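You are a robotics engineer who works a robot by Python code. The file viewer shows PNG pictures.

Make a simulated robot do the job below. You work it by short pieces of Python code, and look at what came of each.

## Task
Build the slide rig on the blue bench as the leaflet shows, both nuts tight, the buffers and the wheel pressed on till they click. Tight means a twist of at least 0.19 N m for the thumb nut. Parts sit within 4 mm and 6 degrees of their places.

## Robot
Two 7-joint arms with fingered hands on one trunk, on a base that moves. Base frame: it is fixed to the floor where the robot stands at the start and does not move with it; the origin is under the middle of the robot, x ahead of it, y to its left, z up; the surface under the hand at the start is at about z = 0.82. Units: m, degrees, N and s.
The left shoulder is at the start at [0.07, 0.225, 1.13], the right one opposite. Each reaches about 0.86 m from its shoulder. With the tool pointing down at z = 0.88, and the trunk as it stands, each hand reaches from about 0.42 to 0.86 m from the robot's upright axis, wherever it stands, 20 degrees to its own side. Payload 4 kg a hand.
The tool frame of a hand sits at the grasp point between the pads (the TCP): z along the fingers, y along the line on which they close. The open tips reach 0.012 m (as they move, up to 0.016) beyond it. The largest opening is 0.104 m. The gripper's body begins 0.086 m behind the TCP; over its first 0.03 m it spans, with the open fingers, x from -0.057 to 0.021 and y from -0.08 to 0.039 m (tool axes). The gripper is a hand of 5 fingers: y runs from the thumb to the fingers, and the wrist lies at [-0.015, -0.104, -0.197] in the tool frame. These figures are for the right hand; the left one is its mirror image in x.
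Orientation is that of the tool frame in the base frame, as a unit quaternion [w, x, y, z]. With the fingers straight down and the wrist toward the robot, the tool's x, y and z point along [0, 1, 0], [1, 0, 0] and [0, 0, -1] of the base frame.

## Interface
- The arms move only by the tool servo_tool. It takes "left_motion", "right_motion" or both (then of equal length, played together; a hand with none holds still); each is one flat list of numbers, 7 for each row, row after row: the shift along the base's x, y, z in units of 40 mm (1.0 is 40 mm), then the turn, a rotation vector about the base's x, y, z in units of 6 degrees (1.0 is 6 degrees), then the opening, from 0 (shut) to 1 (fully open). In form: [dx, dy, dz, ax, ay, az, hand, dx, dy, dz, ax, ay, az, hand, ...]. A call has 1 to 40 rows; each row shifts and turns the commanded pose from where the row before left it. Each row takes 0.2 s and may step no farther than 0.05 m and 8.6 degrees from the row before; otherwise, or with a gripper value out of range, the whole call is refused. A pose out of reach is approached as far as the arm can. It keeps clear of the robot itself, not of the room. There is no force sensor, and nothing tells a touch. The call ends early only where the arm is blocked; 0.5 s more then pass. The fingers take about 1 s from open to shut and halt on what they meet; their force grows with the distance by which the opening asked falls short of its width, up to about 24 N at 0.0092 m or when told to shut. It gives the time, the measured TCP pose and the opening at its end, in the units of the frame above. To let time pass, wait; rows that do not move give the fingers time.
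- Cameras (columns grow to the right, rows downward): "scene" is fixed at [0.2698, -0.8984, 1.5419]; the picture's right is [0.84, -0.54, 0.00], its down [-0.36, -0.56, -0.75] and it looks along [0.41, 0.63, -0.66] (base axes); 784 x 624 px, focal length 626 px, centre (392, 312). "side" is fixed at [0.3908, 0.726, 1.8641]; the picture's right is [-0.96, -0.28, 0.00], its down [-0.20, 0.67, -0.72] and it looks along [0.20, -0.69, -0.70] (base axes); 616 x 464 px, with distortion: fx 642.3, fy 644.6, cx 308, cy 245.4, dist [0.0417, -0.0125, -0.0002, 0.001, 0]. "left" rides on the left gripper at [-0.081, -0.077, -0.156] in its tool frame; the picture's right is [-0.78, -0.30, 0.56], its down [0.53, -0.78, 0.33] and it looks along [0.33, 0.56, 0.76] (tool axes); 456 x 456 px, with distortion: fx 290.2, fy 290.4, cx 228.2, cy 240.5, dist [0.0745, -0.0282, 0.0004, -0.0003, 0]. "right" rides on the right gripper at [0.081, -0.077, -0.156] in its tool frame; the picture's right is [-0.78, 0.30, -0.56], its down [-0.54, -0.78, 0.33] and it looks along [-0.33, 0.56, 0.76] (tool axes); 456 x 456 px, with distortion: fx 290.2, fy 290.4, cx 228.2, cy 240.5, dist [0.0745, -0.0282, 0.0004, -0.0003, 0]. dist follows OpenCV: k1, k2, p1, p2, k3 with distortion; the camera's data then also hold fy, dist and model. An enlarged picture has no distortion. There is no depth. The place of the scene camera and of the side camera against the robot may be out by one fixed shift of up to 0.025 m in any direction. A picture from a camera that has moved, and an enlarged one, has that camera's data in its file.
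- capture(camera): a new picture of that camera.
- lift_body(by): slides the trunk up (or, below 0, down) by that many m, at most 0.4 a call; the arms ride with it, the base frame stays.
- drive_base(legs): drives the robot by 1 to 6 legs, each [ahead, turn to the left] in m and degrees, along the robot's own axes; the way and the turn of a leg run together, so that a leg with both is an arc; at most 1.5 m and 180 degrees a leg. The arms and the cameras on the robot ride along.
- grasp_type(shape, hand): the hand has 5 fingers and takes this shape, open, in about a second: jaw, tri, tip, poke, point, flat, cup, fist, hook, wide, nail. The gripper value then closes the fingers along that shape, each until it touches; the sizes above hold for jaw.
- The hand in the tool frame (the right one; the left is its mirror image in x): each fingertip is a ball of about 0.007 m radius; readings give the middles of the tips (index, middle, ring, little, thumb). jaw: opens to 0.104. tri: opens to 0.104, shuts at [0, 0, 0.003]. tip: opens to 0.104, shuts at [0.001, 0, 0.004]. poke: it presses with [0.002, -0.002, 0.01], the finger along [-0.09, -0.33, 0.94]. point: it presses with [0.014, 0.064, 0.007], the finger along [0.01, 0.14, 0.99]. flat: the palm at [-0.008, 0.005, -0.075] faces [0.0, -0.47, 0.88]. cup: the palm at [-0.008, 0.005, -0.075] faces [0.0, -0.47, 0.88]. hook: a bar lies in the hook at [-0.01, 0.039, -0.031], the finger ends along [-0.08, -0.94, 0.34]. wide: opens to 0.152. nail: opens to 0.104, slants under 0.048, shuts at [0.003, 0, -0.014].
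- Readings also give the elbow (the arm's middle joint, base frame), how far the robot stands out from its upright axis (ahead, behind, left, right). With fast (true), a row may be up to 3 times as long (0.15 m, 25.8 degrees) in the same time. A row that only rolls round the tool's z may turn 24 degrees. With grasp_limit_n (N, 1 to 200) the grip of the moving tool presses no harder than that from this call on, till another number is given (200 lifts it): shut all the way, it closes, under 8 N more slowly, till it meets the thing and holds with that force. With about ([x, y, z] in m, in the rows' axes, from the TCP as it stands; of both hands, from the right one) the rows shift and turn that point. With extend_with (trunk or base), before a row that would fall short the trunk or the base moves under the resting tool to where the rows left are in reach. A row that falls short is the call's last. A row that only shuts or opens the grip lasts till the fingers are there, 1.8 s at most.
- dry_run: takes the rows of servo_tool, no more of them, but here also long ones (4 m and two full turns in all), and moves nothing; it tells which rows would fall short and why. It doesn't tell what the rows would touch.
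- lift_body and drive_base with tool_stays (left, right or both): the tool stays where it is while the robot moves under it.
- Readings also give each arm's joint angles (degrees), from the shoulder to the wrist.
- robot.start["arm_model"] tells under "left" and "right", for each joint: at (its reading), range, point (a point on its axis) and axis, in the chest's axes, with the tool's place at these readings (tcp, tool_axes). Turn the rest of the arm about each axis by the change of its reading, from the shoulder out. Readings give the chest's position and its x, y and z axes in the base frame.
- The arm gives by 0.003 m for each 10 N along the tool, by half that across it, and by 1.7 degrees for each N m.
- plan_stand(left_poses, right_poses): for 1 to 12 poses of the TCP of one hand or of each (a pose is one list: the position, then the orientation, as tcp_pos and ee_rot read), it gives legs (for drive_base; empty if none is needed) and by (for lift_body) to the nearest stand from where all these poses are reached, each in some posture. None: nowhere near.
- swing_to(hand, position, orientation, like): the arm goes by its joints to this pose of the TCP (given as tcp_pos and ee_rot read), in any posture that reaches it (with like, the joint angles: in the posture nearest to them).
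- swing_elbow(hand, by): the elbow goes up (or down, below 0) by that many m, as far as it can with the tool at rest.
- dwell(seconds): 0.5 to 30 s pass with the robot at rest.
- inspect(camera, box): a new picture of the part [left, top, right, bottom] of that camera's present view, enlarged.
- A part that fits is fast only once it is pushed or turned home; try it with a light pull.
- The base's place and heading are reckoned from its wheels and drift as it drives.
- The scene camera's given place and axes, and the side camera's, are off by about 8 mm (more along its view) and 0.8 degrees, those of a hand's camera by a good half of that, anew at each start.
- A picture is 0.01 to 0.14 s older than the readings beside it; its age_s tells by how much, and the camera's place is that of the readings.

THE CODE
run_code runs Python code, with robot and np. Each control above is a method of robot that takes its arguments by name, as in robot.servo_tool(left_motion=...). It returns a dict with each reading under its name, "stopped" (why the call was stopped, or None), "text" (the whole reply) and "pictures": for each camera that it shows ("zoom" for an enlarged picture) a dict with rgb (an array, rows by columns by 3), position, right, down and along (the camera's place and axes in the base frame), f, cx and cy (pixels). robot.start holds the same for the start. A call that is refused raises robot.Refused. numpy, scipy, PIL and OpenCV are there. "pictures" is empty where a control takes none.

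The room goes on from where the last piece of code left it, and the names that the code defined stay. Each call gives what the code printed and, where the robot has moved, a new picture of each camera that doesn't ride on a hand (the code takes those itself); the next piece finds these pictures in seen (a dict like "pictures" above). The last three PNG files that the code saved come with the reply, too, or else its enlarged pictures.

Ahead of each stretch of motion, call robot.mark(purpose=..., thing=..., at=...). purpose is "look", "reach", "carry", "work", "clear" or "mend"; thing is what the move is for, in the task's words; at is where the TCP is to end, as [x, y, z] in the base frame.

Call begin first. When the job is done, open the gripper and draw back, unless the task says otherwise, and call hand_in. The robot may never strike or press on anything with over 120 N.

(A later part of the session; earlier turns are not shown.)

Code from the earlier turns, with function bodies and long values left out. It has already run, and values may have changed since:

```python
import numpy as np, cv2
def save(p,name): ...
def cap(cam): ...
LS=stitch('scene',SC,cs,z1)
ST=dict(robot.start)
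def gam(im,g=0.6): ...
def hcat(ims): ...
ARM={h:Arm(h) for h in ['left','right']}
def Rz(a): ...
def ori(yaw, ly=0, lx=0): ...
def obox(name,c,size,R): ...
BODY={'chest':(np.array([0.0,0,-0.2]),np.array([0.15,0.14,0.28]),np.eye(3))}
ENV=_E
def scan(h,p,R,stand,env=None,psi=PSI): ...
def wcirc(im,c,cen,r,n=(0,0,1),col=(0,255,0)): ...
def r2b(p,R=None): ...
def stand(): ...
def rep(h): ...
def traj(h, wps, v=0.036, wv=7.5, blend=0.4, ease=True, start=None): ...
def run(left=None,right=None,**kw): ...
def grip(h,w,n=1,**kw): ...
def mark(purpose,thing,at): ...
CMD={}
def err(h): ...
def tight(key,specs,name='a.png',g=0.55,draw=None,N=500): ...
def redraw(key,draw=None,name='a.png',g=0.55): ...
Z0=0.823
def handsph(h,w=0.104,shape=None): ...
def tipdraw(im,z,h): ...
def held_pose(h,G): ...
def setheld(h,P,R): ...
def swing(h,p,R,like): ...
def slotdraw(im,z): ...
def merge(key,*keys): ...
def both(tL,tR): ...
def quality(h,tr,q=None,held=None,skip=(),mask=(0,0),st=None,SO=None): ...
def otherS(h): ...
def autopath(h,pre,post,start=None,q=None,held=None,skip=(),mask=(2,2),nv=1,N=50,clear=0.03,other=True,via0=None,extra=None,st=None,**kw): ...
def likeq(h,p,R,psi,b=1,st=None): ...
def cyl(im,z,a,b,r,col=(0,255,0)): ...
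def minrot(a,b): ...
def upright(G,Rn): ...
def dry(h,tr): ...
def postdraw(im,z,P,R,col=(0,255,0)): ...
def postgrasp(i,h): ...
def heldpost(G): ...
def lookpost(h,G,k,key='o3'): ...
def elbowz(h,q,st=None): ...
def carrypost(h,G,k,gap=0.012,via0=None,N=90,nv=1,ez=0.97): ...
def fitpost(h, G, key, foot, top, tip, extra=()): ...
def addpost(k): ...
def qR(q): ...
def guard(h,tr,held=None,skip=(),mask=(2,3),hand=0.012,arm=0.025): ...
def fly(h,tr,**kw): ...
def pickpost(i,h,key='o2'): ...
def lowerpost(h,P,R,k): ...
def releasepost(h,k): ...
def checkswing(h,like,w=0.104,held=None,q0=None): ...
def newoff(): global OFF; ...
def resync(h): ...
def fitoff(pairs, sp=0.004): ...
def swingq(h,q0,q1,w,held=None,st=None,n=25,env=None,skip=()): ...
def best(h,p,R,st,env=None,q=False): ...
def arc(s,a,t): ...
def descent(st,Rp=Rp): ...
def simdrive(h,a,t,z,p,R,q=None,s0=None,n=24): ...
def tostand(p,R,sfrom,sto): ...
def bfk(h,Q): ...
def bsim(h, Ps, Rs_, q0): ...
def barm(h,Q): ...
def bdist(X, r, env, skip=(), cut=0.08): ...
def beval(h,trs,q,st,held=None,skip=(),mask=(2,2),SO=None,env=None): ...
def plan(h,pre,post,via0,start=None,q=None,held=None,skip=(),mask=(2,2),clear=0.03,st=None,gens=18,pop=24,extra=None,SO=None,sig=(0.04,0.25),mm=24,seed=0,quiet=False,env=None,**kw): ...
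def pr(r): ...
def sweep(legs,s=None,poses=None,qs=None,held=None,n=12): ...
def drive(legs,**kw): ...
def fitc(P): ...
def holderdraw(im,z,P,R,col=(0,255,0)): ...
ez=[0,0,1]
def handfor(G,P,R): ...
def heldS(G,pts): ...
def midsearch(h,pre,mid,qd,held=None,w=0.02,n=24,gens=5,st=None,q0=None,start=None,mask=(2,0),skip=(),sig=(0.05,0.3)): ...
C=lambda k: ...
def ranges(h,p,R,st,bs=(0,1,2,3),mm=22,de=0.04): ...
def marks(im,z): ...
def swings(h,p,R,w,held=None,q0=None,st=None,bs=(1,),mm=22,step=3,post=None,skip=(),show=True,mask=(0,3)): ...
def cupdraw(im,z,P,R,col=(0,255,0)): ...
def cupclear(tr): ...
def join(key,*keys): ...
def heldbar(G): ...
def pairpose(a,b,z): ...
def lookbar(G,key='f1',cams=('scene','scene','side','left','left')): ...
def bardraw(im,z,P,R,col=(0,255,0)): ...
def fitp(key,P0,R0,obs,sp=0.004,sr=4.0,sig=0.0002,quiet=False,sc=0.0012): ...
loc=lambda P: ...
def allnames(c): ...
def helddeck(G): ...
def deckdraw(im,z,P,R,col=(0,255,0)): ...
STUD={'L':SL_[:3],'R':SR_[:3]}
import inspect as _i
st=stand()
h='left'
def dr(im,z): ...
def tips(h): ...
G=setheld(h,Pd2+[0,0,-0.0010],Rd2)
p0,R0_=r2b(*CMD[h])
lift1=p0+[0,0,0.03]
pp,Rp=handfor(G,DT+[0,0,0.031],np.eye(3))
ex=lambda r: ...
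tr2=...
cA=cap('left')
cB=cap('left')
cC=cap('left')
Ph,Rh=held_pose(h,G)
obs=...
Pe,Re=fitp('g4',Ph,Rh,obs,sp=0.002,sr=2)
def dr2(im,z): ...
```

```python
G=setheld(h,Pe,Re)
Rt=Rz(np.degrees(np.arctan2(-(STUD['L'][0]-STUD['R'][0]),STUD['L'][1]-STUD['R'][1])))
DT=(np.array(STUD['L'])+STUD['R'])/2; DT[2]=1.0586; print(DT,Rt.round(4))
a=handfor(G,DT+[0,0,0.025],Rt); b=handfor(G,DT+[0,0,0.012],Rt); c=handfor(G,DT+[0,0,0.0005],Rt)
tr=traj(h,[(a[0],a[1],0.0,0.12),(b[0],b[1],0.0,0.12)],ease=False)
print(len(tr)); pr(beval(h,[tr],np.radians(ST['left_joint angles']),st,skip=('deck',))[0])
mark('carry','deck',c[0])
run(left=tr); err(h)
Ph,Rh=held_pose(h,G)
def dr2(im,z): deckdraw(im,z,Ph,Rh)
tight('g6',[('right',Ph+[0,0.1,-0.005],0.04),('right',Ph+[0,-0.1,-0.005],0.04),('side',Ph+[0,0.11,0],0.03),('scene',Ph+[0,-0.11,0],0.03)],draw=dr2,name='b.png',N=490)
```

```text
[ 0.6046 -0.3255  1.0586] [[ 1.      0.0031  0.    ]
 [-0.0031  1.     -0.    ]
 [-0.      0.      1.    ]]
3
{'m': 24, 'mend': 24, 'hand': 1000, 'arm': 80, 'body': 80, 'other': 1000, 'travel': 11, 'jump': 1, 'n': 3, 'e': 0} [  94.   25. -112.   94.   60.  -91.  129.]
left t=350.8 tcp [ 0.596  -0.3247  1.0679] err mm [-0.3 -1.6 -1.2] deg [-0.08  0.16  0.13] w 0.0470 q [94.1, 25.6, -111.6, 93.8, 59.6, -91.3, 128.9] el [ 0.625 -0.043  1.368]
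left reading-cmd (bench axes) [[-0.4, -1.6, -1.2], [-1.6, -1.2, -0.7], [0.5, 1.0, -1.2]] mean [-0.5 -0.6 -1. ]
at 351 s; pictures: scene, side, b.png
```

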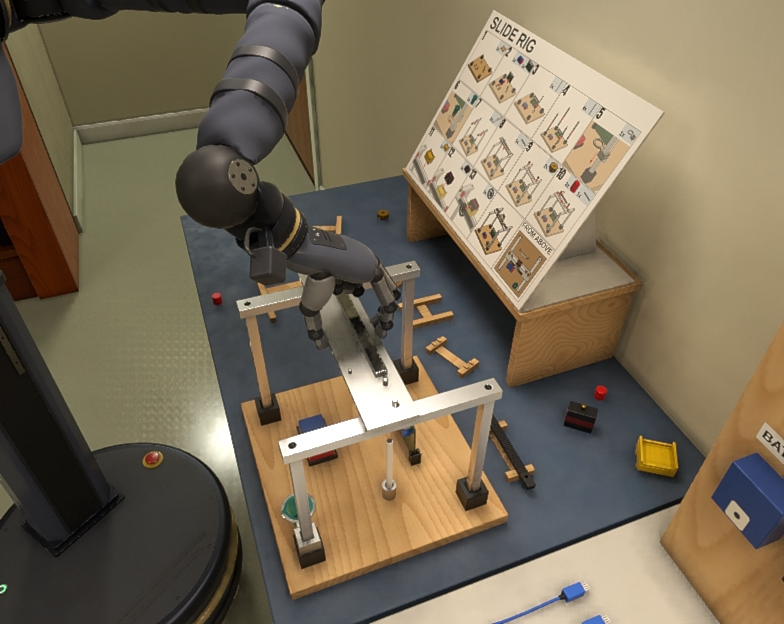

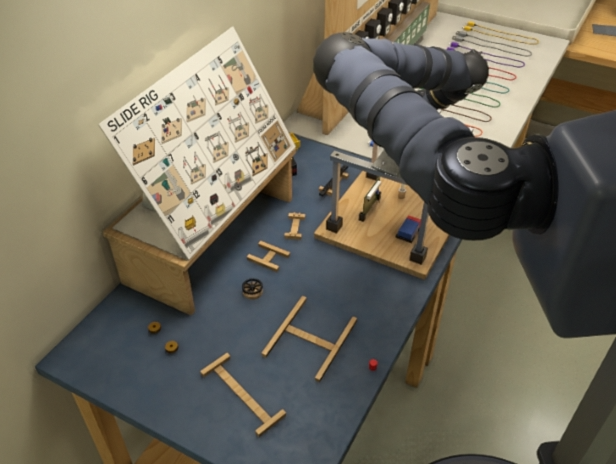

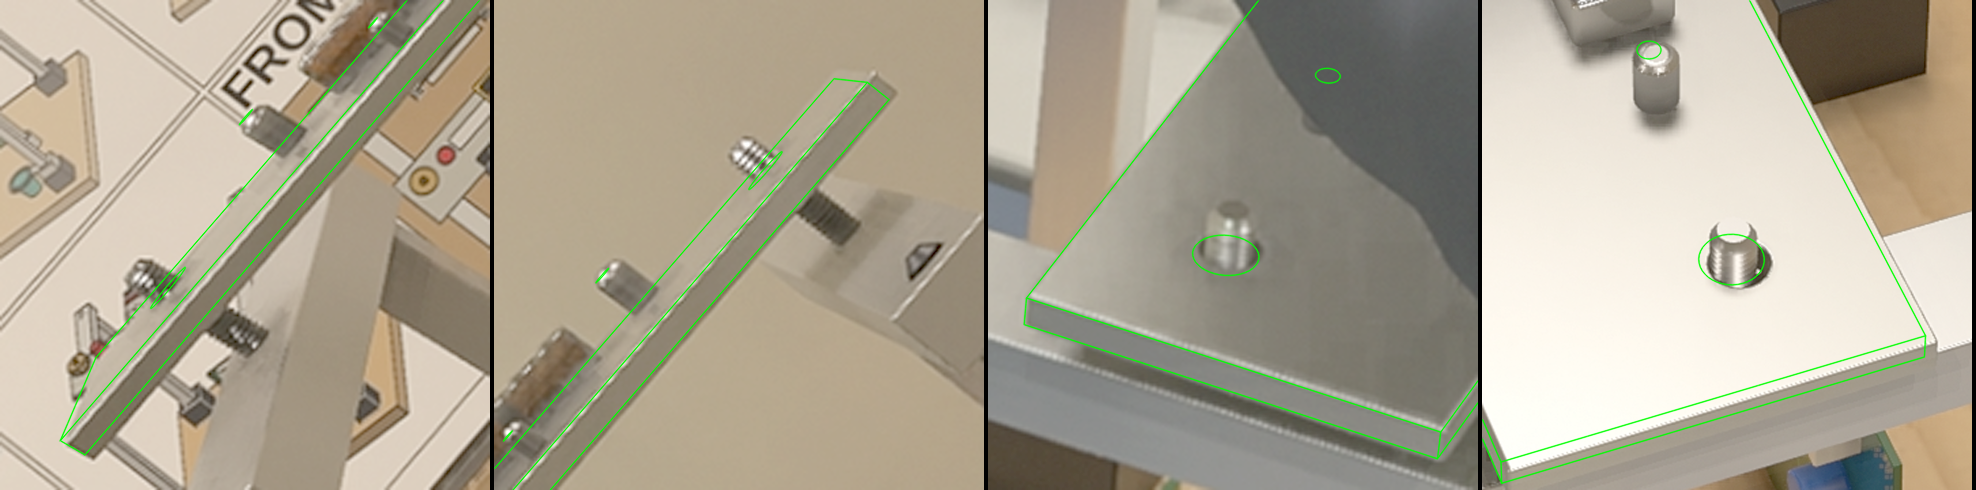

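```python
run(left=traj(h,[(c[0]+[-0.0002,0,-0.0003],c[1],0.0,0.15)],ease=False)); err(h)
mark('clear','deck',c[0])
grip(h,0.068); rep(h); print(ST['left_fingertips'])
Ph,Rh=DT,Rt
tight('g7',[('right',Ph+[0,0.1,-0.005],0.04),('right',Ph+[0,-0.1,-0.005],0.04),('side',Ph+[0,0.11,0],0.03),('scene',Ph+[0,-0.11,0],0.03)],draw=dr2,name='b.png',N=490)
print(type(LS), getattr(LS,'shape',None))
save(LS,'a.png')
```

```text
left t=351.6 tcp [ 0.5958 -0.3242  1.0572] err mm [-0.4 -1.1 -0.1] deg [-0.08  0.16  0.13] w 0.0470 q [93.0, 25.0, -112.7, 92.9, 58.9, -90.0, 129.7] el [ 0.623 -0.049  1.367]
left reading-cmd (bench axes) [[-0.4, -1.1, -0.1], [-0.0, -2.1, 0.0], [1.0, -0.8, -0.5]] mean [ 0.2 -1.3 -0.2]
left t=353.1 tcp [ 0.5957 -0.3242  1.0571] err mm [-0.5 -1.1 -0.2] deg [-0.08  0.16  0.13] w 0.0697 q [93.0, 25.0, -112.7, 92.9, 58.9, -90.0, 129.7] el [ 0.624 -0.047  1.364]
left t=353.1 tcp [ 0.5957 -0.3242  1.0571] err mm [-0.5 -1.1 -0.2] deg [-0.08  0.16  0.13] w 0.0697 q [93.0, 25.0, -112.7, 92.9, 58.9, -90.0, 129.7] el [ 0.624 -0.047  1.364]
[[-0.0083, 0.0413, 0.0041], [0.0085, 0.0408, 0.0037], [0.0247, -0.008, -0.0564], [0.0364, -0.0095, -0.0626], [0.0009, -0.0424, 0.0029]]
<class 'numpy.ndarray'> (1500, 2000, 3)
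at 353 s; pictures: scene, side, b.png, a.png
```

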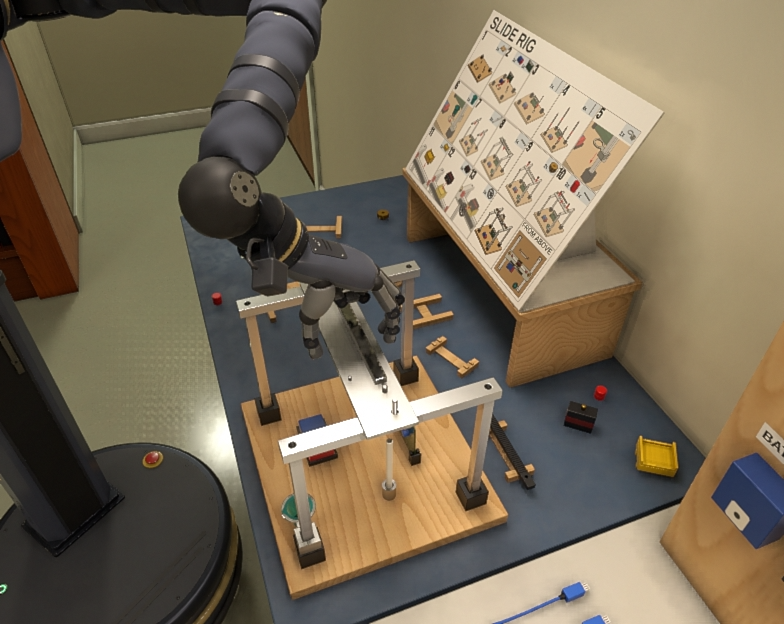

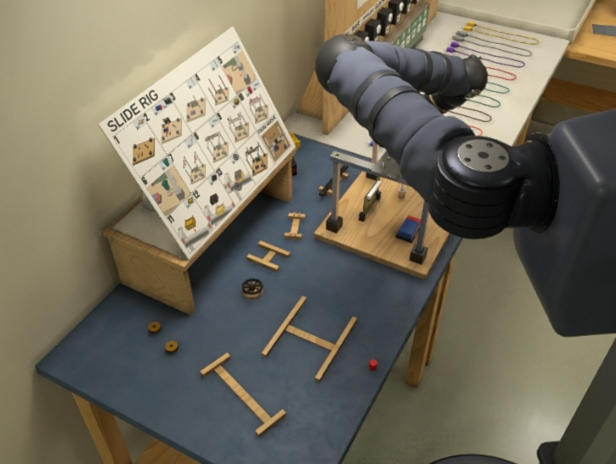

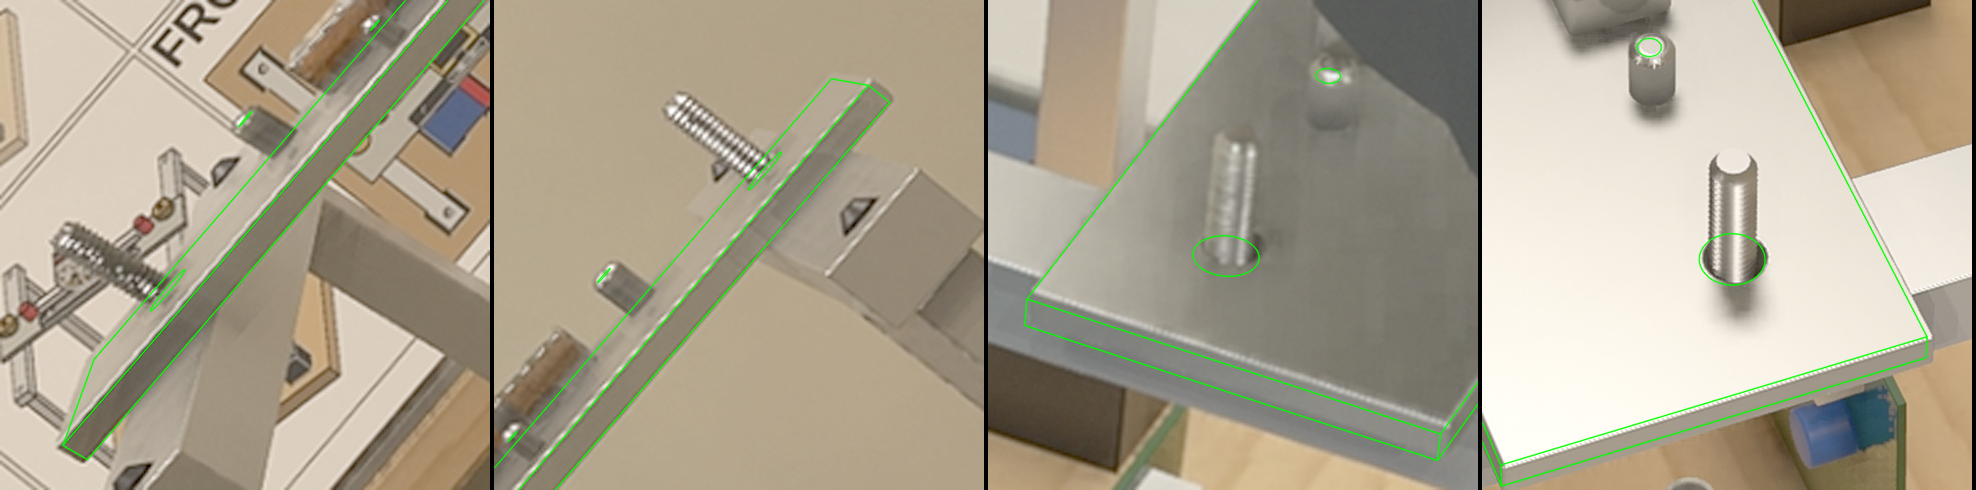

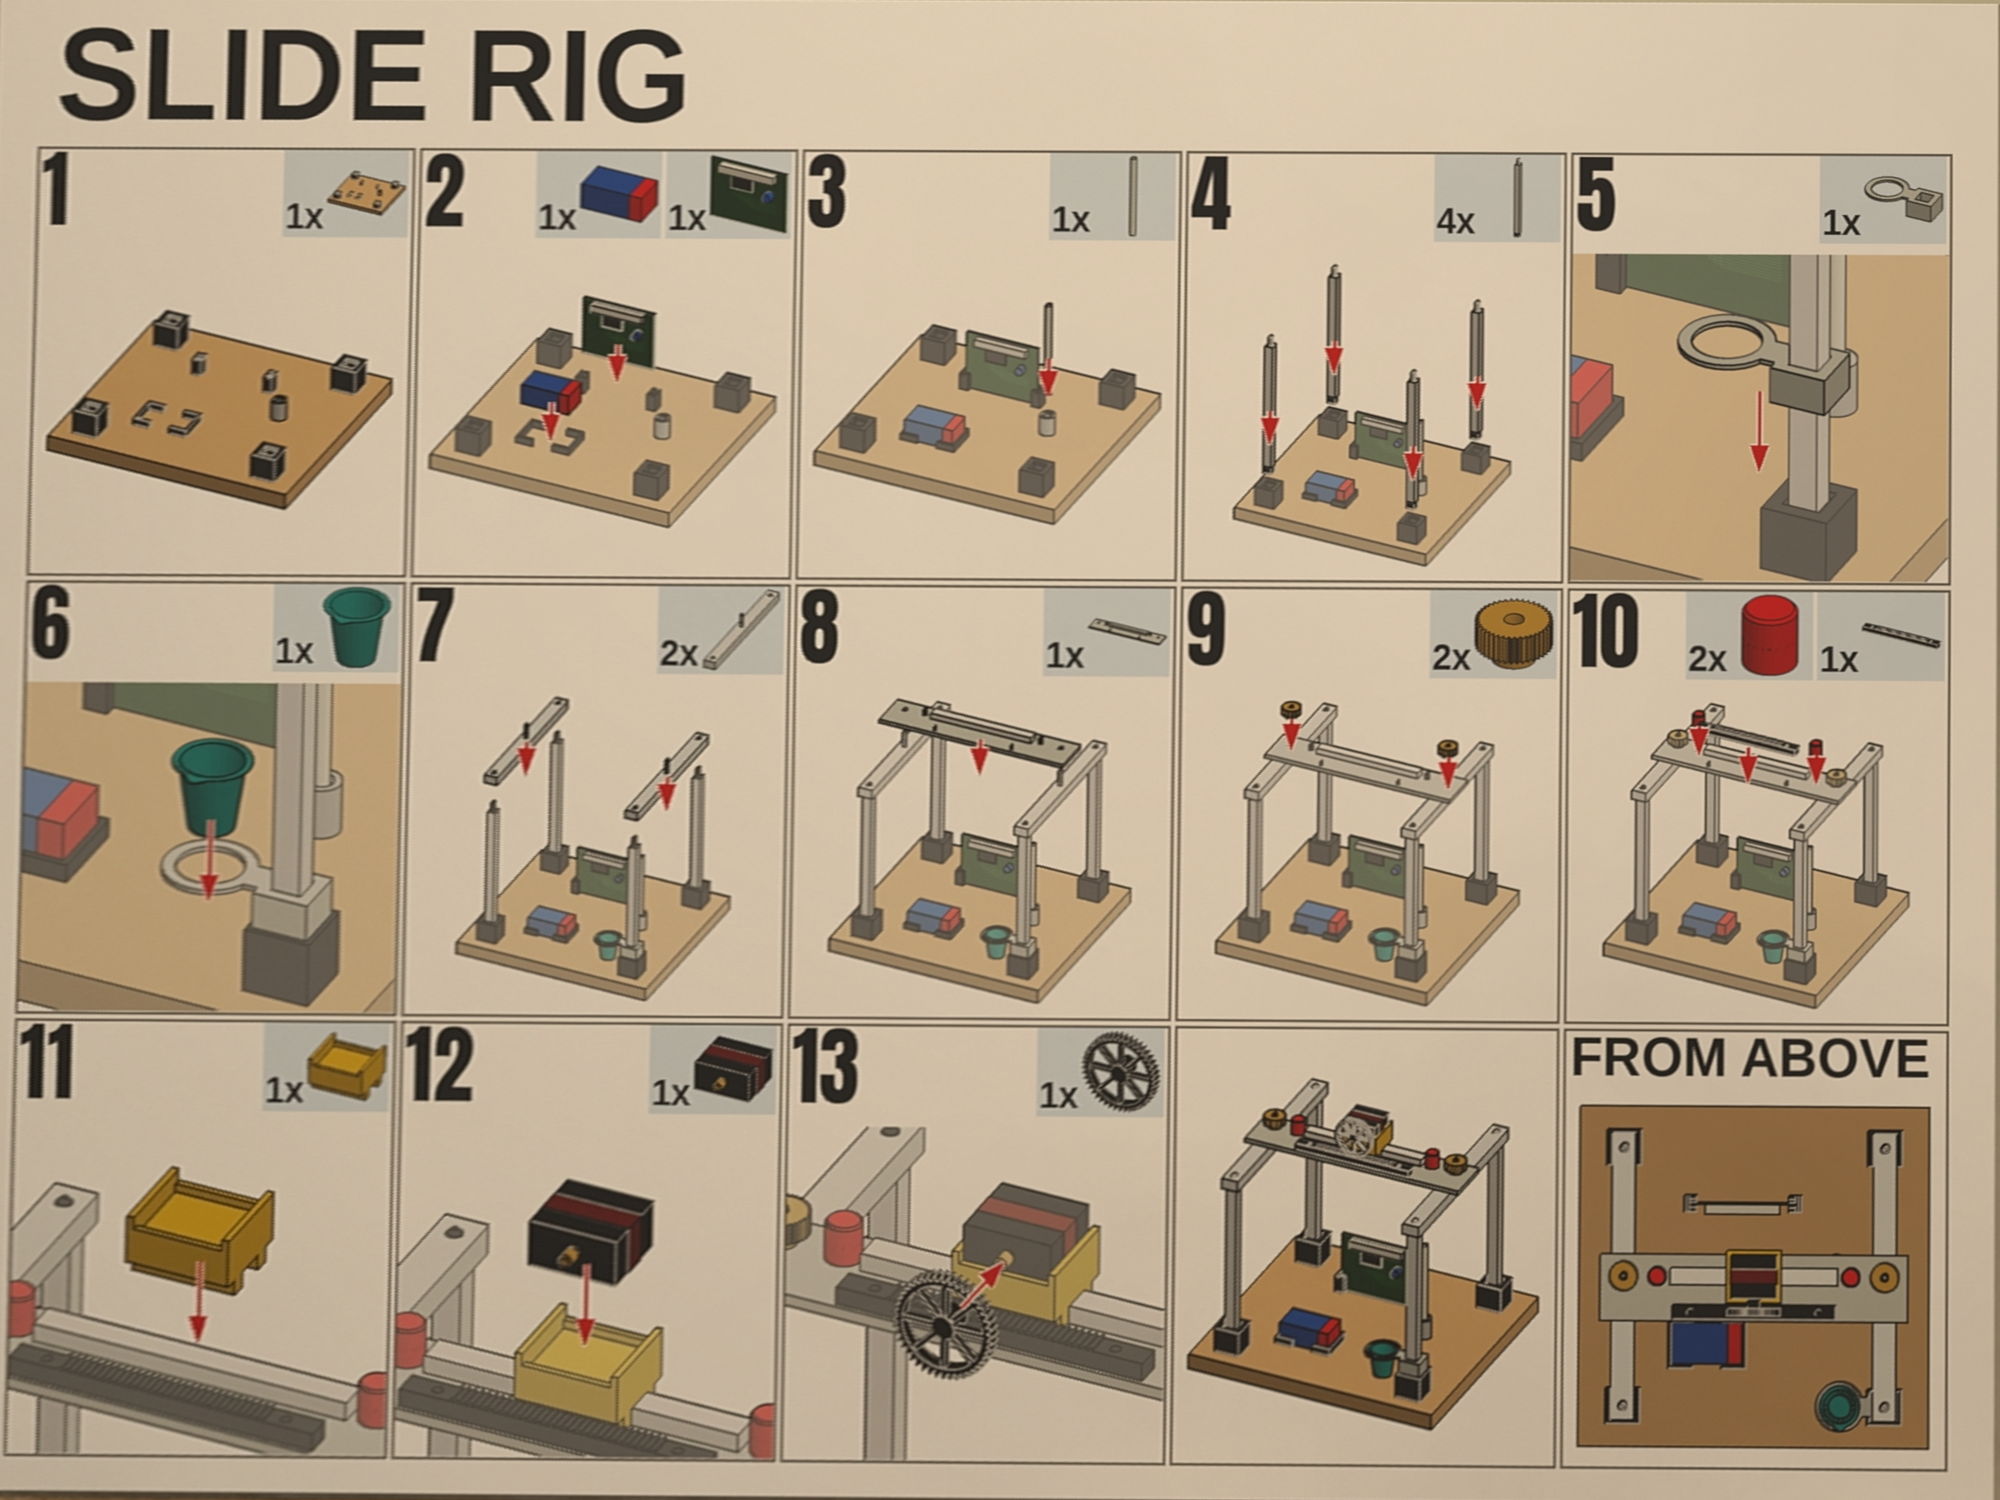

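```python
obox('deck',DT+Rt@[-0.0094,0,-0.002],[0.054,0.2626,0.0042],Rt)
obox('rail',DT+[0,0,0.004],[0.013,0.144,0.008],Rt)
NA=np.array([0.8435,0.2435,0.8364]); NBb=np.array([0.9039,0.2206,0.8364])
def drn(im,z):
    for P in (NA,NBb): wcirc(im,z,P,0.012,ez,(0,255,0)); wcirc(im,z,P-[0,0,0.009],0.012,ez,(0,255,255))
tight('n0',[('side',NA,0.025),('side',NBb,0.025),('scene',NA,0.025),('scene',NBb,0.025)],draw=None,N=490)
redraw('n0',drn,'b.png')
am=robot.start['arm_model']['left']
print({k:v for k,v in am.items() if k!='joints'} if isinstance(am,dict) else '')
print(am)
```

```text
{'at': [73.84, 16.6, -38.55, 97.62, 37.62, -115.17, 44.1], 'range': [[-66.0, 170.0], [-23.0, 147.0], [-147.0, 147.0], [2.0, 144.0], [-164.0, 164.0], [-115.0, 115.0], [-172.0, 172.0]], 'point': [[0.0698, 0.1551, 0.0001], [0.0698, 0.2251, 0.0001], [0.1609, 0.2534, -0.0263], [0.3813, 0.3075, -0.0739], [0.4267, 0.2491, -0.0048], [0.4822, 0.1163, 0.1493], [0.5153, 0.1163, 0.1053]], 'axis': [[0.0, -1.0, 0.0001], [0.2781, 0.0001, 0.9605], [-0.9205, -0.2857, 0.2666], [0.0413, -0.7495, -0.6607], [-0.2631, 0.6298, -0.7308], [-0.5557, -0.7182, -0.4188], [-0.6019, 0.0, 0.7986]], 'slides': [False, False, False, False, False, False, False], 'tcp': [0.5866, 0.1013, -0.048], 'tool_axes': [[-0.0001, 1.0, -0.0001], [1.0, 0.0001, 0.0001], [0.0001, -0.0001, -1.0]]}
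{'at': [73.84, 16.6, -38.55, 97.62, 37.62, -115.17, 44.1], 'range': [[-66.0, 170.0], [-23.0, 147.0], [-147.0, 147.0], [2.0, 144.0], [-164.0, 164.0], [-115.0, 115.0], [-172.0, 172.0]], 'point': [[0.0698, 0.1551, 0.0001], [0.0698, 0.2251, 0.0001], [0.1609, 0.2534, -0.0263], [0.3813, 0.3075, -0.0739], [0.4267, 0.2491, -0.0048], [0.4822, 0.1163, 0.1493], [0.5153, 0.1163, 0.1053]], 'axis': [[0.0, -1.0, 0.0001], [0.2781, 0.0001, 0.9605], [-0.9205, -0.2857, 0.2666], [0.0413, -0.7495, -0.6607], [-0.2631, 0.6298, -0.7308], [-0.5557, -0.7182, -0.4188], [-0.6019, 0.0, 0.7986]], 'slides': [False, False, False, False, False, False, False], 'tcp': [0.5866, 0.1013, -0.048], 'tool_axes': [[-0.0001, 1.0, -0.0001], [1.0, 0.0001, 0.0001], [0.0001, -0.0001, -1.0]]}
at 353 s; pictures: a.png, b.png
```

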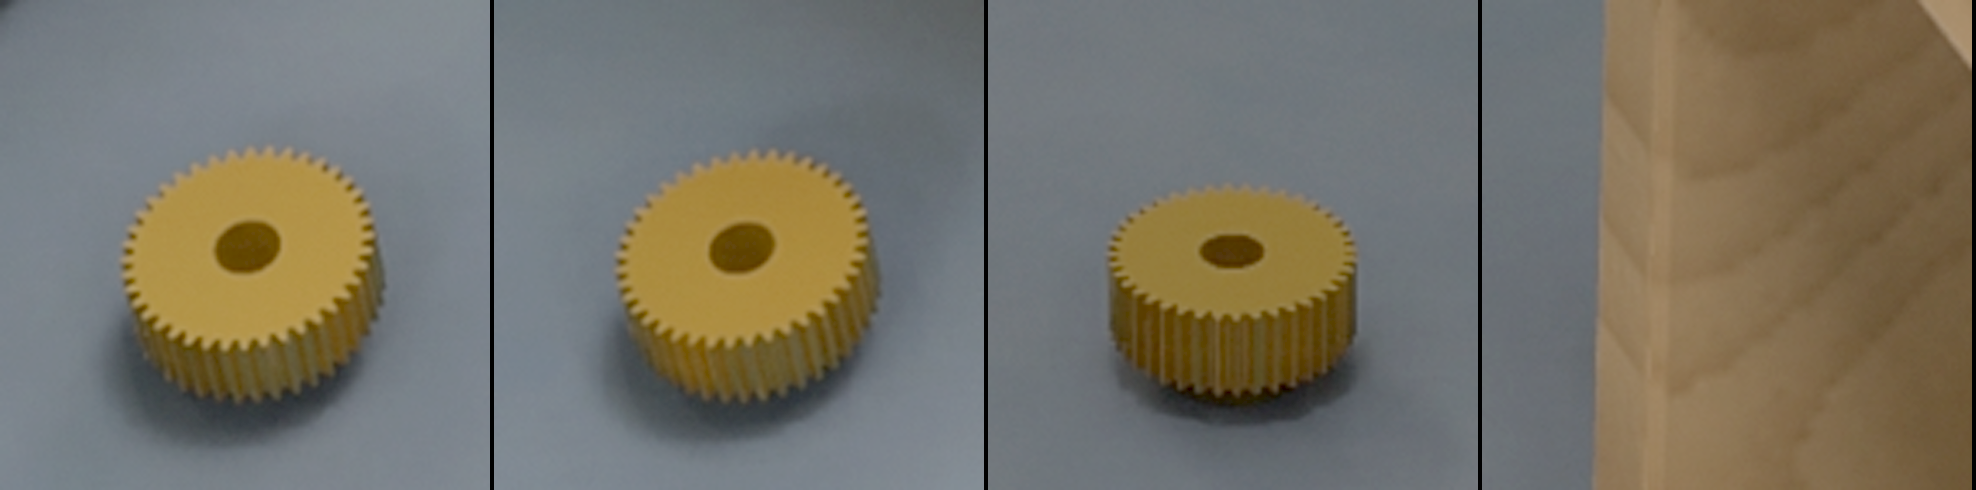

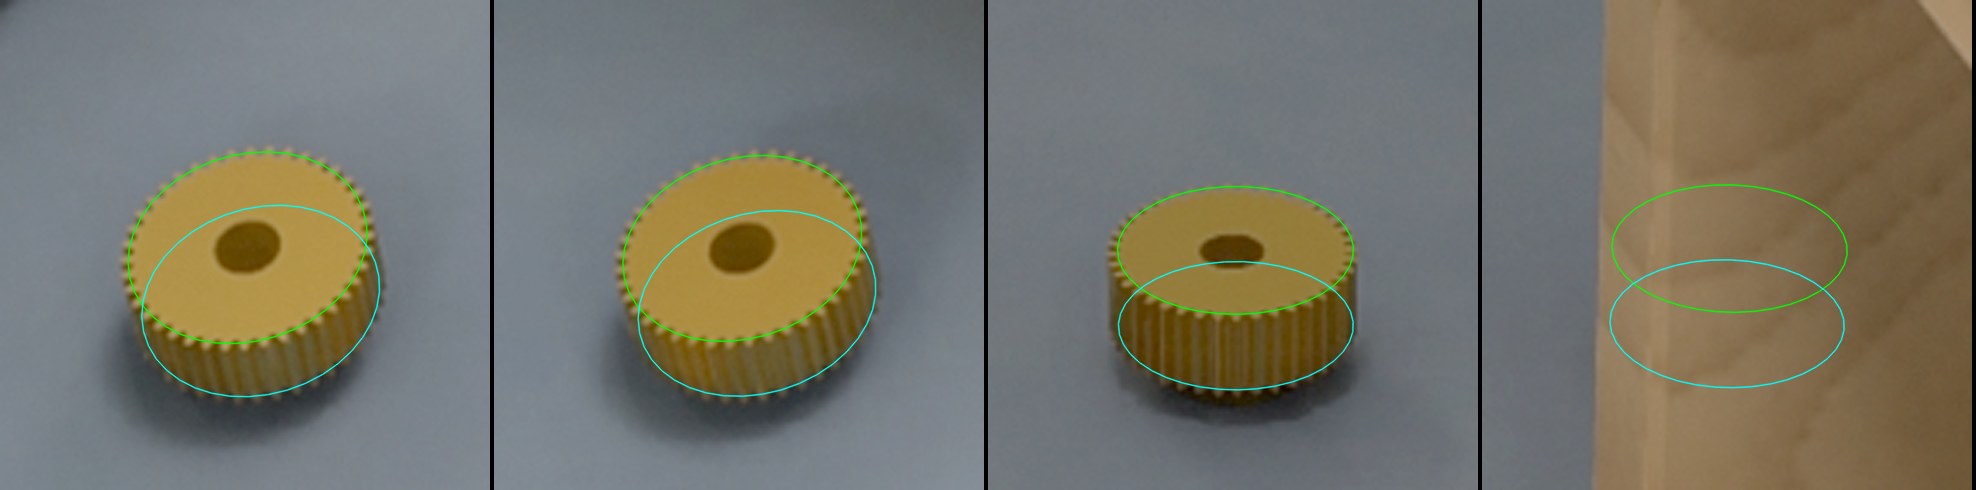

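```python
import time
def turnsim(h,P,st,q0,y0,sgn,N=30,dy=10,mm=14):
    n=len(q0); ys=y0[:,None]+sgn*dy*np.arange(1,N+1)[None]
    Rs_=np.array([[ori(y) for y in r] for r in ys]) if False else None
    a=np.radians(ys); Rzs=np.zeros((n,N,3,3)); Rzs[...,0,0]=np.cos(a); Rzs[...,1,1]=np.cos(a); Rzs[...,0,1]=-np.sin(a); Rzs[...,1,0]=np.sin(a); Rzs[...,2,2]=1
    Rs_=Rzs@ori(0); c=np.array([st[0],st[1],st[3]]); Rb=Rz(st[2]); Ps=np.broadcast_to((np.array(P)-c)@Rb,(n,N,3))
    Q,E=bsim(h,Ps,Rb.T@Rs_,q0); lim=ARM[h].lim
    mv=np.degrees(np.minimum(Q-lim[:,0],lim[:,1]-Q)); mv[:,:,3]=np.minimum(np.degrees(Q[:,:,3])-5,np.degrees(lim[3,1]-Q[:,:,3])+5); mv=mv.min(2)
    A,ra=barm(h,Q.reshape(-1,7)); A=A.reshape(n,N,15,3); db=bdist(A[:,:,3:],ra[3:],BODY); da=bdist(c+A@Rb.T,ra,{k:ENV[k] for k in ('wall','shelf','leaflet','panel','panelstuff','barL','barR','deck')})
    H=handsph(h,0.04)[::3]; X=Ps[:,:,None]+np.einsum('ntij,mj->ntmi',Rb.T@Rs_,H[:,:3]); db=np.minimum(db,bdist(X,H[:,3],BODY))
    dq=np.degrees(np.abs(np.diff(np.concatenate([q0[:,None],Q],1),axis=1))).max(2)
    ok=(mv>mm)&(db>0.035)&(da>0.04)&(E<0.001)&(dq<2.6*dy)
    return np.cumprod(ok,1).sum(1)*dy,Q
def turnrange(h,P,st,top=3,ystep=45,bs=(0,1,2,3),mm=14):
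    q0=[];y0=[];inf=[]
    for y in range(-180,180,ystep):
        s=scan(h,np.array(P,float),ori(y),st)
        if s is None: continue
        for b in bs:
            for i in range(0,72,2):
                if s['m'][i,b]>mm+3 and s['de'][i]>0.04 and s['db'][i]>0.035: q0.append(s['q'][i,b]); y0.append(y); inf.append((int(s['psi'][i]),b))
    if not q0: return []
    q0=np.array(q0); y0=np.array(y0,float)
    up,_=turnsim(h,P,st,q0,y0,1,mm=mm); dn,_=turnsim(h,P,st,q0,y0,-1,mm=mm); o=np.argsort(-(up+dn))[:top]
    return [(int(up[i]+dn[i]),int(y0[i]+up[i]),int(y0[i]-dn[i]),int(y0[i]),inf[i],np.degrees(q0[i]).round().astype(int).tolist()) for i in o]
PL=np.r_[STUD['L'][:2],1.075]; PR=np.r_[STUD['R'][:2],1.075]
t0=time.time()
for cz in (1.25,1.355,1.44):
    s_=(st[0],st[1],st[2],cz)
    for hh in ('left','right'):
        for nm,P in (('L',PL),('R',PR)):
            print(cz,hh,nm,turnrange(hh,P,s_,top=2))
print(time.time()-t0)
```

```text
1.25 left L [(230, 25, -205, -45, (110, 1), [125, 55, -127, 126, 63, -67, 86]), (220, 20, -200, -180, (100, 1), [102, 48, -105, 81, 136, -88, -95])]
1.25 left R [(170, 25, -145, -135, (90, 1), [92, 19, -90, 41, 123, -73, -62]), (170, 25, -145, -45, (119, 1), [111, 19, -120, 77, 78, -58, 75])]
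1.25 right L []
1.25 right R [(60, 10, -50, 0, (80, 1), [89, -5, -80, 38, 90, -59, -15]), (60, 10, -50, 0, (90, 1), [92, -4, -89, 38, 100, -56, -16])]
1.355 left L [(240, 10, -230, -90, (110, 1), [109, 63, -129, 116, 70, -32, 28]), (220, 0, -220, -180, (100, 1), [88, 47, -102, 79, 129, -81, -100])]
1.355 left R [(170, 25, -145, -135, (90, 1), [82, 17, -90, 38, 122, -66, -68]), (170, 25, -145, -135, (80, 1), [79, 17, -80, 38, 112, -69, -67])]
1.355 right L []
1.355 right R [(50, 0, -50, 0, (80, 1), [80, -6, -84, 34, 90, -50, -20]), (40, 0, -40, 0, (90, 1), [83, -6, -93, 34, 100, -47, -20])]
1.44 left L [(230, -5, -235, -135, (100, 1), [75, 58, -98, 92, 116, -46, -63]), (230, -115, -345, -135, (110, 0), [87, 56, -116, 92, -53, 40, 111])]
1.44 left R [(150, 15, -135, -135, (50, 1), [68, 8, -50, 23, 85, -72, -78]), (150, 15, -135, -135, (59, 1), [69, 9, -60, 23, 94, -70, -78])]
1.44 right L []
1.44 right R []
3.0406532287597656
at 353 s; pictures: none, as the robot has not moved
```

```python
def handclear(h,p,R,w,skip=()):
    H=handsph(h,w); X=np.array(p)+H[:,:3]@R.T; return float(bdist(X[None],H[:,3],ENV,skip)[0])
for nm,P in (('A',NA),('B',NBb)):
    for y in range(-150,61,15):
        p=np.r_[P[:2],Z0+0.0125]
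        print(nm,y,round(handclear(h,p,ori(y),0.04,('bench','nutA' if nm=='A' else 'nutB','nutA'))*1000),ranges(h,p,ori(y),st,mm=18))
```

```text
A -150 28 none
A -135 28 none
A -120 33 none
A -105 33 none
A -90 33 
A -75 25 b0 psi 0..175 best 35 m36 [-4, 44, 52, 39, -112, 77, 83] | b1 psi -75..175 best 35 m36 [-4, 44, 52, 39, 68, -77, -97]
A -60 19 b0 psi 0..170 best 45 m49 [-14, 40, 49, 52, -105, 65, 102] | b1 psi -75..170 best 45 m49 [-14, 40, 49, 52, 75, -65, -78]
A -45 14 b0 psi 0..165 best 160 m59 [7, 84, -81, 61, 53, 26, 50] | b1 psi -80..165 best 35 m53 [-13, 32, 56, 61, 61, -62, -62]
A -30 11 b0 psi 5..165 best 160 m60 [13, 86, -87, 69, 87, 18, 29] | b1 psi -80..165 best 35 m50 [-15, 28, 56, 69, 51, -55, -42]
A -15 13 b0 psi 100..160 best 160 m29 [40, 86, -114, 75, 134, 17, -4] | b1 psi -80..145 best 40 m47 [-18, 27, 51, 75, 40, -49, -16]
A 0 12 b1 psi -85..155 best 40 m47 [-18, 25, 48, 79, 24, -49, 10]
A 15 13 b1 psi -90..150 best 40 m48 [-17, 25, 44, 81, 10, -54, 34]
A 30 15 b1 psi -90..150 best 40 m49 [-15, 27, 40, 80, 1, -61, 54]
A 45 -10 b0 psi -25..145 best 145 m28 [55, 80, -118, 78, -135, 46, -40] | b1 psi -95..145 best 119 m47 [-17, 75, -28, 78, 35, -56, 124]
A 60 -15 b0 psi -85..145 best 140 m37 [50, 78, -109, 73, -124, 54, -39] | b1 psi -100..145 best 105 m45 [-14, 68, -19, 73, 36, -69, 124]
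B -150 3 none
B -135 5 none
B -120 10 none
B -105 13 none
B -90 13 none
B -75 13 none
B -60 15 b0 psi -5..175 best 0 m22 [16, 46, 68, 24, -141, 69, 87] | b1 psi -75..175 best -70 m22 [35, 47, 123, 24, -24, -71, -108]
B -45 20 b0 psi 0..170 best 29 m40 [0, 41, 50, 42, -120, 58, 114] | b1 psi -80..170 best -50 m40 [33, 35, 105, 42, -4, -72, -93]
B -30 28 b0 psi 10..160 best 130 m51 [-12, 75, -36, 53, -16, 12, 113] | b1 psi -85..160 best -10 m51 [15, 28, 77, 53, 24, -63, -62]
B -15 27 b0 psi 115..155 best 130 m41 [-14, 76, -35, 60, -122, 6, -128] | b1 psi -90..140 best 135 m58 [-7, 78, -47, 60, 42, -4, 72]
B 0 9 b0 psi 75..119 best 100 m22 [-24, 63, 0, 65, -142, 28, -122] | b1 psi -90..155 best 135 m62 [1, 79, -55, 65, 27, -17, 101]
B 15 -11 b1 psi -95..150 best 130 m64 [4, 78, -55, 66, 33, -30, 106]
B 30 -20 
B 45 -15 
B 60 -29
at 353 s; pictures: none, as the robot has not moved
```

```python
p0,R0_=r2b(*CMD[h])
NG=Z0+0.0122   # TCP height for the nut: ball centres at mid rim
res={}
for y in (-45,-30,-10,10):
    pg=np.r_[NA[:2],NG]-ori(y)[:,1]*0.0013
    trA,qA=plan(h,[(p0+[0,0,0.045],R0_,0.068)],[(pg+[0,0,0.06],ori(y),0.038),(pg+[0,0,0.022],ori(y),0.038,0.5)],[([0.64,-0.15,1.15],ori(y/2)),([0.76,0.12,1.05],ori(y))],skip=('nutA','nutB'),mask=(3,3),gens=16,mm=22)
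    r=beval(h,[traj(h,[(pg,ori(y))],start=(pg+[0,0,0.022],ori(y),0.038))],qA,st)[0]; qg=r['Q'][-1]
    ps=np.r_[STUD['L'][:2],1.095]
    trB,qB=plan(h,[(pg+[0,0,0.05],ori(y),0.02)],[(ps+[0,0,0.02],ori(5),0.02),(ps,ori(5),0.02,0.5)],[([0.74,0.1,1.03],ori(y)),([0.63,-0.13,1.14],ori(0))],start=(pg,ori(y),0.02),q=qg,skip=('nutA','nutB'),mask=(3,3),gens=16,mm=22)
    up,_=turnsim(h,PL,st,qB[None],np.array([5.]),1); dn,_=turnsim(h,PL,st,qB[None],np.array([5.]),-1); print(y,'range',5+up,5-dn)
    res[y]=(trA,qA,trB,qB)
```

```text
left plan cost 78 {'m': 24, 'mend': 24, 'hand': 31, 'arm': 80, 'body': 80, 'other': 1000, 'travel': 634, 'jump': 15, 'n': 25, 'e': 0} qend [  47.   87. -123.   66.   59.   27.   47.]
left plan cost 96 {'m': 21, 'mend': 21, 'hand': 39, 'arm': 80, 'body': 80, 'other': 1000, 'travel': 646, 'jump': 11, 'n': 31, 'e': 0} qend [ 104.   39. -119.  114.   66.  -94.  137.]
-45 range [25] [-65]
left plan cost 181 {'m': 7, 'mend': 7, 'hand': 34, 'arm': 80, 'body': 80, 'other': 1000, 'travel': 568, 'jump': 11, 'n': 29, 'e': 0} qend [ 147.  140. -140.   74.   68.  -41.  -25.]
left plan cost 151 {'m': 10, 'mend': 22, 'hand': 51, 'arm': 80, 'body': 80, 'other': 1000, 'travel': 573, 'jump': 11, 'n': 26, 'e': 0} qend [ 108.   37. -125.  114.   68.  -90.  139.]
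-30 range [25] [-35]
left plan cost 208 {'m': 5, 'mend': 5, 'hand': 43, 'arm': 80, 'body': 80, 'other': 1000, 'travel': 636, 'jump': 14, 'n': 30, 'e': 0} qend [ 147.  142. -142.   81.   41.  -41.   14.]
left plan cost 162 {'m': 8, 'mend': 24, 'hand': 44, 'arm': 80, 'body': 80, 'other': 1000, 'travel': 560, 'jump': 13, 'n': 24, 'e': 0} qend [ 107.   38. -123.  114.   67.  -91.  138.]
-10 range [25] [-45]
left plan cost 84 {'m': 22, 'mend': 36, 'hand': 40, 'arm': 80, 'body': 80, 'other': 1000, 'travel': 591, 'jump': 14, 'n': 29, 'e': 0} qend [  37.   90. -103.   84.   12.  -29.  136.]
left plan cost 185 {'m': 2, 'mend': 2, 'hand': 31, 'arm': 80, 'body': 80, 'other': 1000, 'travel': 420, 'jump': 9, 'n': 23, 'e': 0} qend [  77.   44.  -86.  114.   50. -113.  125.]
10 range [5] [5]
at 353 s; pictures: none, as the robot has not moved
```

```python
def showturn(h,P,q,y0,N=26,sgn=-1):
    n,Q=turnsim(h,P,stand(),np.array(q)[None],np.array([float(y0)]),sgn,N=N)
    for k in range(0,N,2): print(y0+sgn*10*(k+1),np.degrees(Q[0,k]).round().astype(int).tolist())
    return Q[0]
Q=showturn(h,PL,np.radians([109,63,-129,116,70,-32,28]),-90,12,1); print()
Q=showturn(h,PL,np.radians([109,63,-129,116,70,-32,28]),-90,16,-1); print()
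Q=showturn(h,PL,res[-45][3],5,26,-1)
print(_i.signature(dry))
```

```text
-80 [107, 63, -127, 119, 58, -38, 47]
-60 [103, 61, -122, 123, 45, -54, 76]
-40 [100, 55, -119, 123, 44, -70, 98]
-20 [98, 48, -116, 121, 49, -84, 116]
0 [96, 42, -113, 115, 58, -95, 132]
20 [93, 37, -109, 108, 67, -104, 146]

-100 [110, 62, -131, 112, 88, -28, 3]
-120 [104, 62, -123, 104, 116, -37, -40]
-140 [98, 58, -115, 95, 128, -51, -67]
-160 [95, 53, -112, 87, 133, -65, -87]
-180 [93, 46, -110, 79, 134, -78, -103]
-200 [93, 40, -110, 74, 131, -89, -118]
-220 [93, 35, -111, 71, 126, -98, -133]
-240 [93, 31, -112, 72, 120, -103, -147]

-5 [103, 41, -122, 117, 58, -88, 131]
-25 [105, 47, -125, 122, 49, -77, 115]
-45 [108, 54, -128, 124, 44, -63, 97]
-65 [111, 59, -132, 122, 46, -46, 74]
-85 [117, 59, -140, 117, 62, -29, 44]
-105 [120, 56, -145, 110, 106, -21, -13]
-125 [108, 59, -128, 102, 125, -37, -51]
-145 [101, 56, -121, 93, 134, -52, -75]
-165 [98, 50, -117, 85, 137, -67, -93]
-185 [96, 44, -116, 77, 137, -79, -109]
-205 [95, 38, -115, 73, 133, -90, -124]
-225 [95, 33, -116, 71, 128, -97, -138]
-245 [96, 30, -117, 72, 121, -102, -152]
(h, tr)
at 353 s; pictures: none, as the robot has not moved
```

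```python
res={}
for y,sd_ in ((-45,1),(0,1),(0,2),(15,1),(15,2),(-55,1)):
    pg=np.r_[NA[:2],NG]-ori(y)[:,1]*0.0013
    trA,qA=plan(h,[(p0+[0,0,0.045],R0_,0.068)],[(pg+[0,0,0.06],ori(y),0.038),(pg+[0,0,0.022],ori(y),0.038,0.5)],[([0.64,-0.15,1.15],ori(y/2+5*sd_)),([0.76,0.12,1.05],ori(y))],skip=('nutA','nutB'),mask=(3,3),gens=28,mm=22,seed=sd_)
    r=beval(h,[traj(h,[(pg,ori(y))],start=(pg+[0,0,0.022],ori(y),0.038))],qA,st)[0]; qg=r['Q'][-1]
    ps=np.r_[STUD['L'][:2],1.098]
    trB,qB=plan(h,[(pg+[0,0,0.05],ori(y),0.02)],[(ps+[0,0,0.02],ori(0),0.02),(ps,ori(0),0.02,0.5)],[([0.74,0.1,1.03],ori(y)),([0.63,-0.13,1.14],ori(0))],start=(pg,ori(y),0.02),q=qg,skip=('nutA','nutB'),mask=(3,3),gens=28,mm=22,seed=sd_)
    up,_=turnsim(h,PL,st,qB[None],np.array([0.]),1,mm=8); dn,_=turnsim(h,PL,st,qB[None],np.array([0.]),-1,mm=8); print(y,'range',up,-dn)
    res[y,sd_]=(trA,qA,trB,qB)
```

```text
left plan cost 73 {'m': 23, 'mend': 28, 'hand': 33, 'arm': 80, 'body': 80, 'other': 1000, 'travel': 596, 'jump': 14, 'n': 24, 'e': 0} qend [  43.   88. -119.   66.   58.   26.   47.]
left plan cost 67 {'m': 22, 'mend': 22, 'hand': 30, 'arm': 80, 'body': 80, 'other': 1000, 'travel': 587, 'jump': 12, 'n': 22, 'e': 0} qend [ 104.   41. -118.  116.   63.  -93.  133.]
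-45 range [40] [-80]
left plan cost 193 {'m': 4, 'mend': 4, 'hand': 36, 'arm': 80, 'body': 80, 'other': 1000, 'travel': 576, 'jump': 11, 'n': 26, 'e': 0} qend [ 148.  143. -143.   83.   30.  -45.   31.]
left plan cost 623 {'m': -47, 'mend': -47, 'hand': 31, 'arm': 80, 'body': 50, 'other': 1000, 'travel': 460, 'jump': 13, 'n': 21, 'e': 0} qend [ 206.  178. -194.  116.  -31. -122.   47.]
0 range [0] [0]
left plan cost 198 {'m': 4, 'mend': 4, 'hand': 31, 'arm': 80, 'body': 80, 'other': 1000, 'travel': 574, 'jump': 11, 'n': 29, 'e': 0} qend [ 148.  143. -143.   83.   30.  -45.   30.]
left plan cost 168 {'m': 8, 'mend': 23, 'hand': 57, 'arm': 80, 'body': 80, 'other': 1000, 'travel': 570, 'jump': 12, 'n': 27, 'e': 0} qend [ 109.   39. -124.  116.   65.  -89.  135.]
0 range [40] [-60]
left plan cost 80 {'m': 22, 'mend': 22, 'hand': 32, 'arm': 80, 'body': 80, 'other': 1000, 'travel': 508, 'jump': 8, 'n': 30, 'e': 0} qend [  60.   89. -125.   85.   17.  -32.  136.]
left plan cost 102 {'m': 21, 'mend': 21, 'hand': 31, 'arm': 80, 'body': 80, 'other': 1000, 'travel': 639, 'jump': 12, 'n': 34, 'e': 0} qend [ 102.   42. -116.  116.   62.  -94.  132.]
15 range [40] [-90]
left plan cost 81 {'m': 22, 'mend': 22, 'hand': 31, 'arm': 80, 'body': 80, 'other': 1000, 'travel': 470, 'jump': 8, 'n': 31, 'e': 0} qend [  60.   89. -125.   85.   17.  -32.  136.]
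left plan cost 103 {'m': 19, 'mend': 19, 'hand': 30, 'arm': 80, 'body': 80, 'other': 1000, 'travel': 639, 'jump': 14, 'n': 28, 'e': 0} qend [  99.   43. -113.  116.   61.  -96.  131.]
15 range [30] [-260]
left plan cost 79 {'m': 24, 'mend': 25, 'hand': 32, 'arm': 80, 'body': 80, 'other': 1000, 'travel': 635, 'jump': 11, 'n': 27, 'e': 0} qend [  44.   85. -122.   60.   48.   34.   51.]
left plan cost 71 {'m': 22, 'mend': 22, 'hand': 30, 'arm': 80, 'body': 80, 'other': 1000, 'travel': 585, 'jump': 13, 'n': 23, 'e': 0} qend [ 104.   41. -118.  116.   63.  -93.  133.]
-55 range [40] [-80]
at 353 s; pictures: none, as the robot has not moved
```

```python
y=-45; trA=res[-45,1][0]; pg=np.r_[NA[:2],NG]-ori(y)[:,1]*0.0013
print(np.array([t[0] for t in trA]).round(3)[::2])
mark('reach','thumb nut',pg)
fly(h,trA,skip=('nutA','nutB'),mask=(3,3)); rep(h); print(ST['left_fingertips'])
def dr(im,z): drn(im,z); tipdraw(im,z,h)
tight('n1',[('left',NA+[0,0,0.01],0.04),('side',NA+[0,0,0.01],0.04),('scene',NA+[0,0,0.01],0.04)],draw=dr)
```

```text
[[ 0.596 -0.323  1.062]
 [ 0.605 -0.304  1.103]
 [ 0.634 -0.24   1.111]
 [ 0.664 -0.175  1.117]
 [ 0.692 -0.109  1.122]
 [ 0.707 -0.045  1.099]
 [ 0.718  0.018  1.067]
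 [ 0.729  0.082  1.036]
 [ 0.74   0.146  1.004]
 [ 0.755  0.205  0.971]
 [ 0.803  0.229  0.928]
 [ 0.841  0.244  0.869]]
left t=358.4 tcp [0.8425 0.2432 0.8577] err mm [-0.  -1.2  0.5] deg [-0.06  0.1  -0.26] w 0.0391 q [44.4, 87.3, -120.4, 65.6, 57.7, 26.7, 47.5] el [0.628 0.311 1.323]
left reading-cmd [-0.  -1.1  0.9] [-0.05  0.1  -0.26]
left t=358.4 tcp [0.8425 0.2432 0.8577] err mm [-0.  -1.   0.3] deg [-0.04  0.08 -0.21] w 0.0391 q [44.4, 87.3, -120.4, 65.6, 57.7, 26.7, 47.5] el [0.628 0.311 1.323]
[[-0.0088, 0.0252, 0.004], [0.009, 0.0266, 0.004], [0.0244, -0.0071, -0.0553], [0.0374, -0.0076, -0.0621], [-0.0002, -0.0268, 0.0029]]
at 358 s; pictures: scene, side, a.png
```

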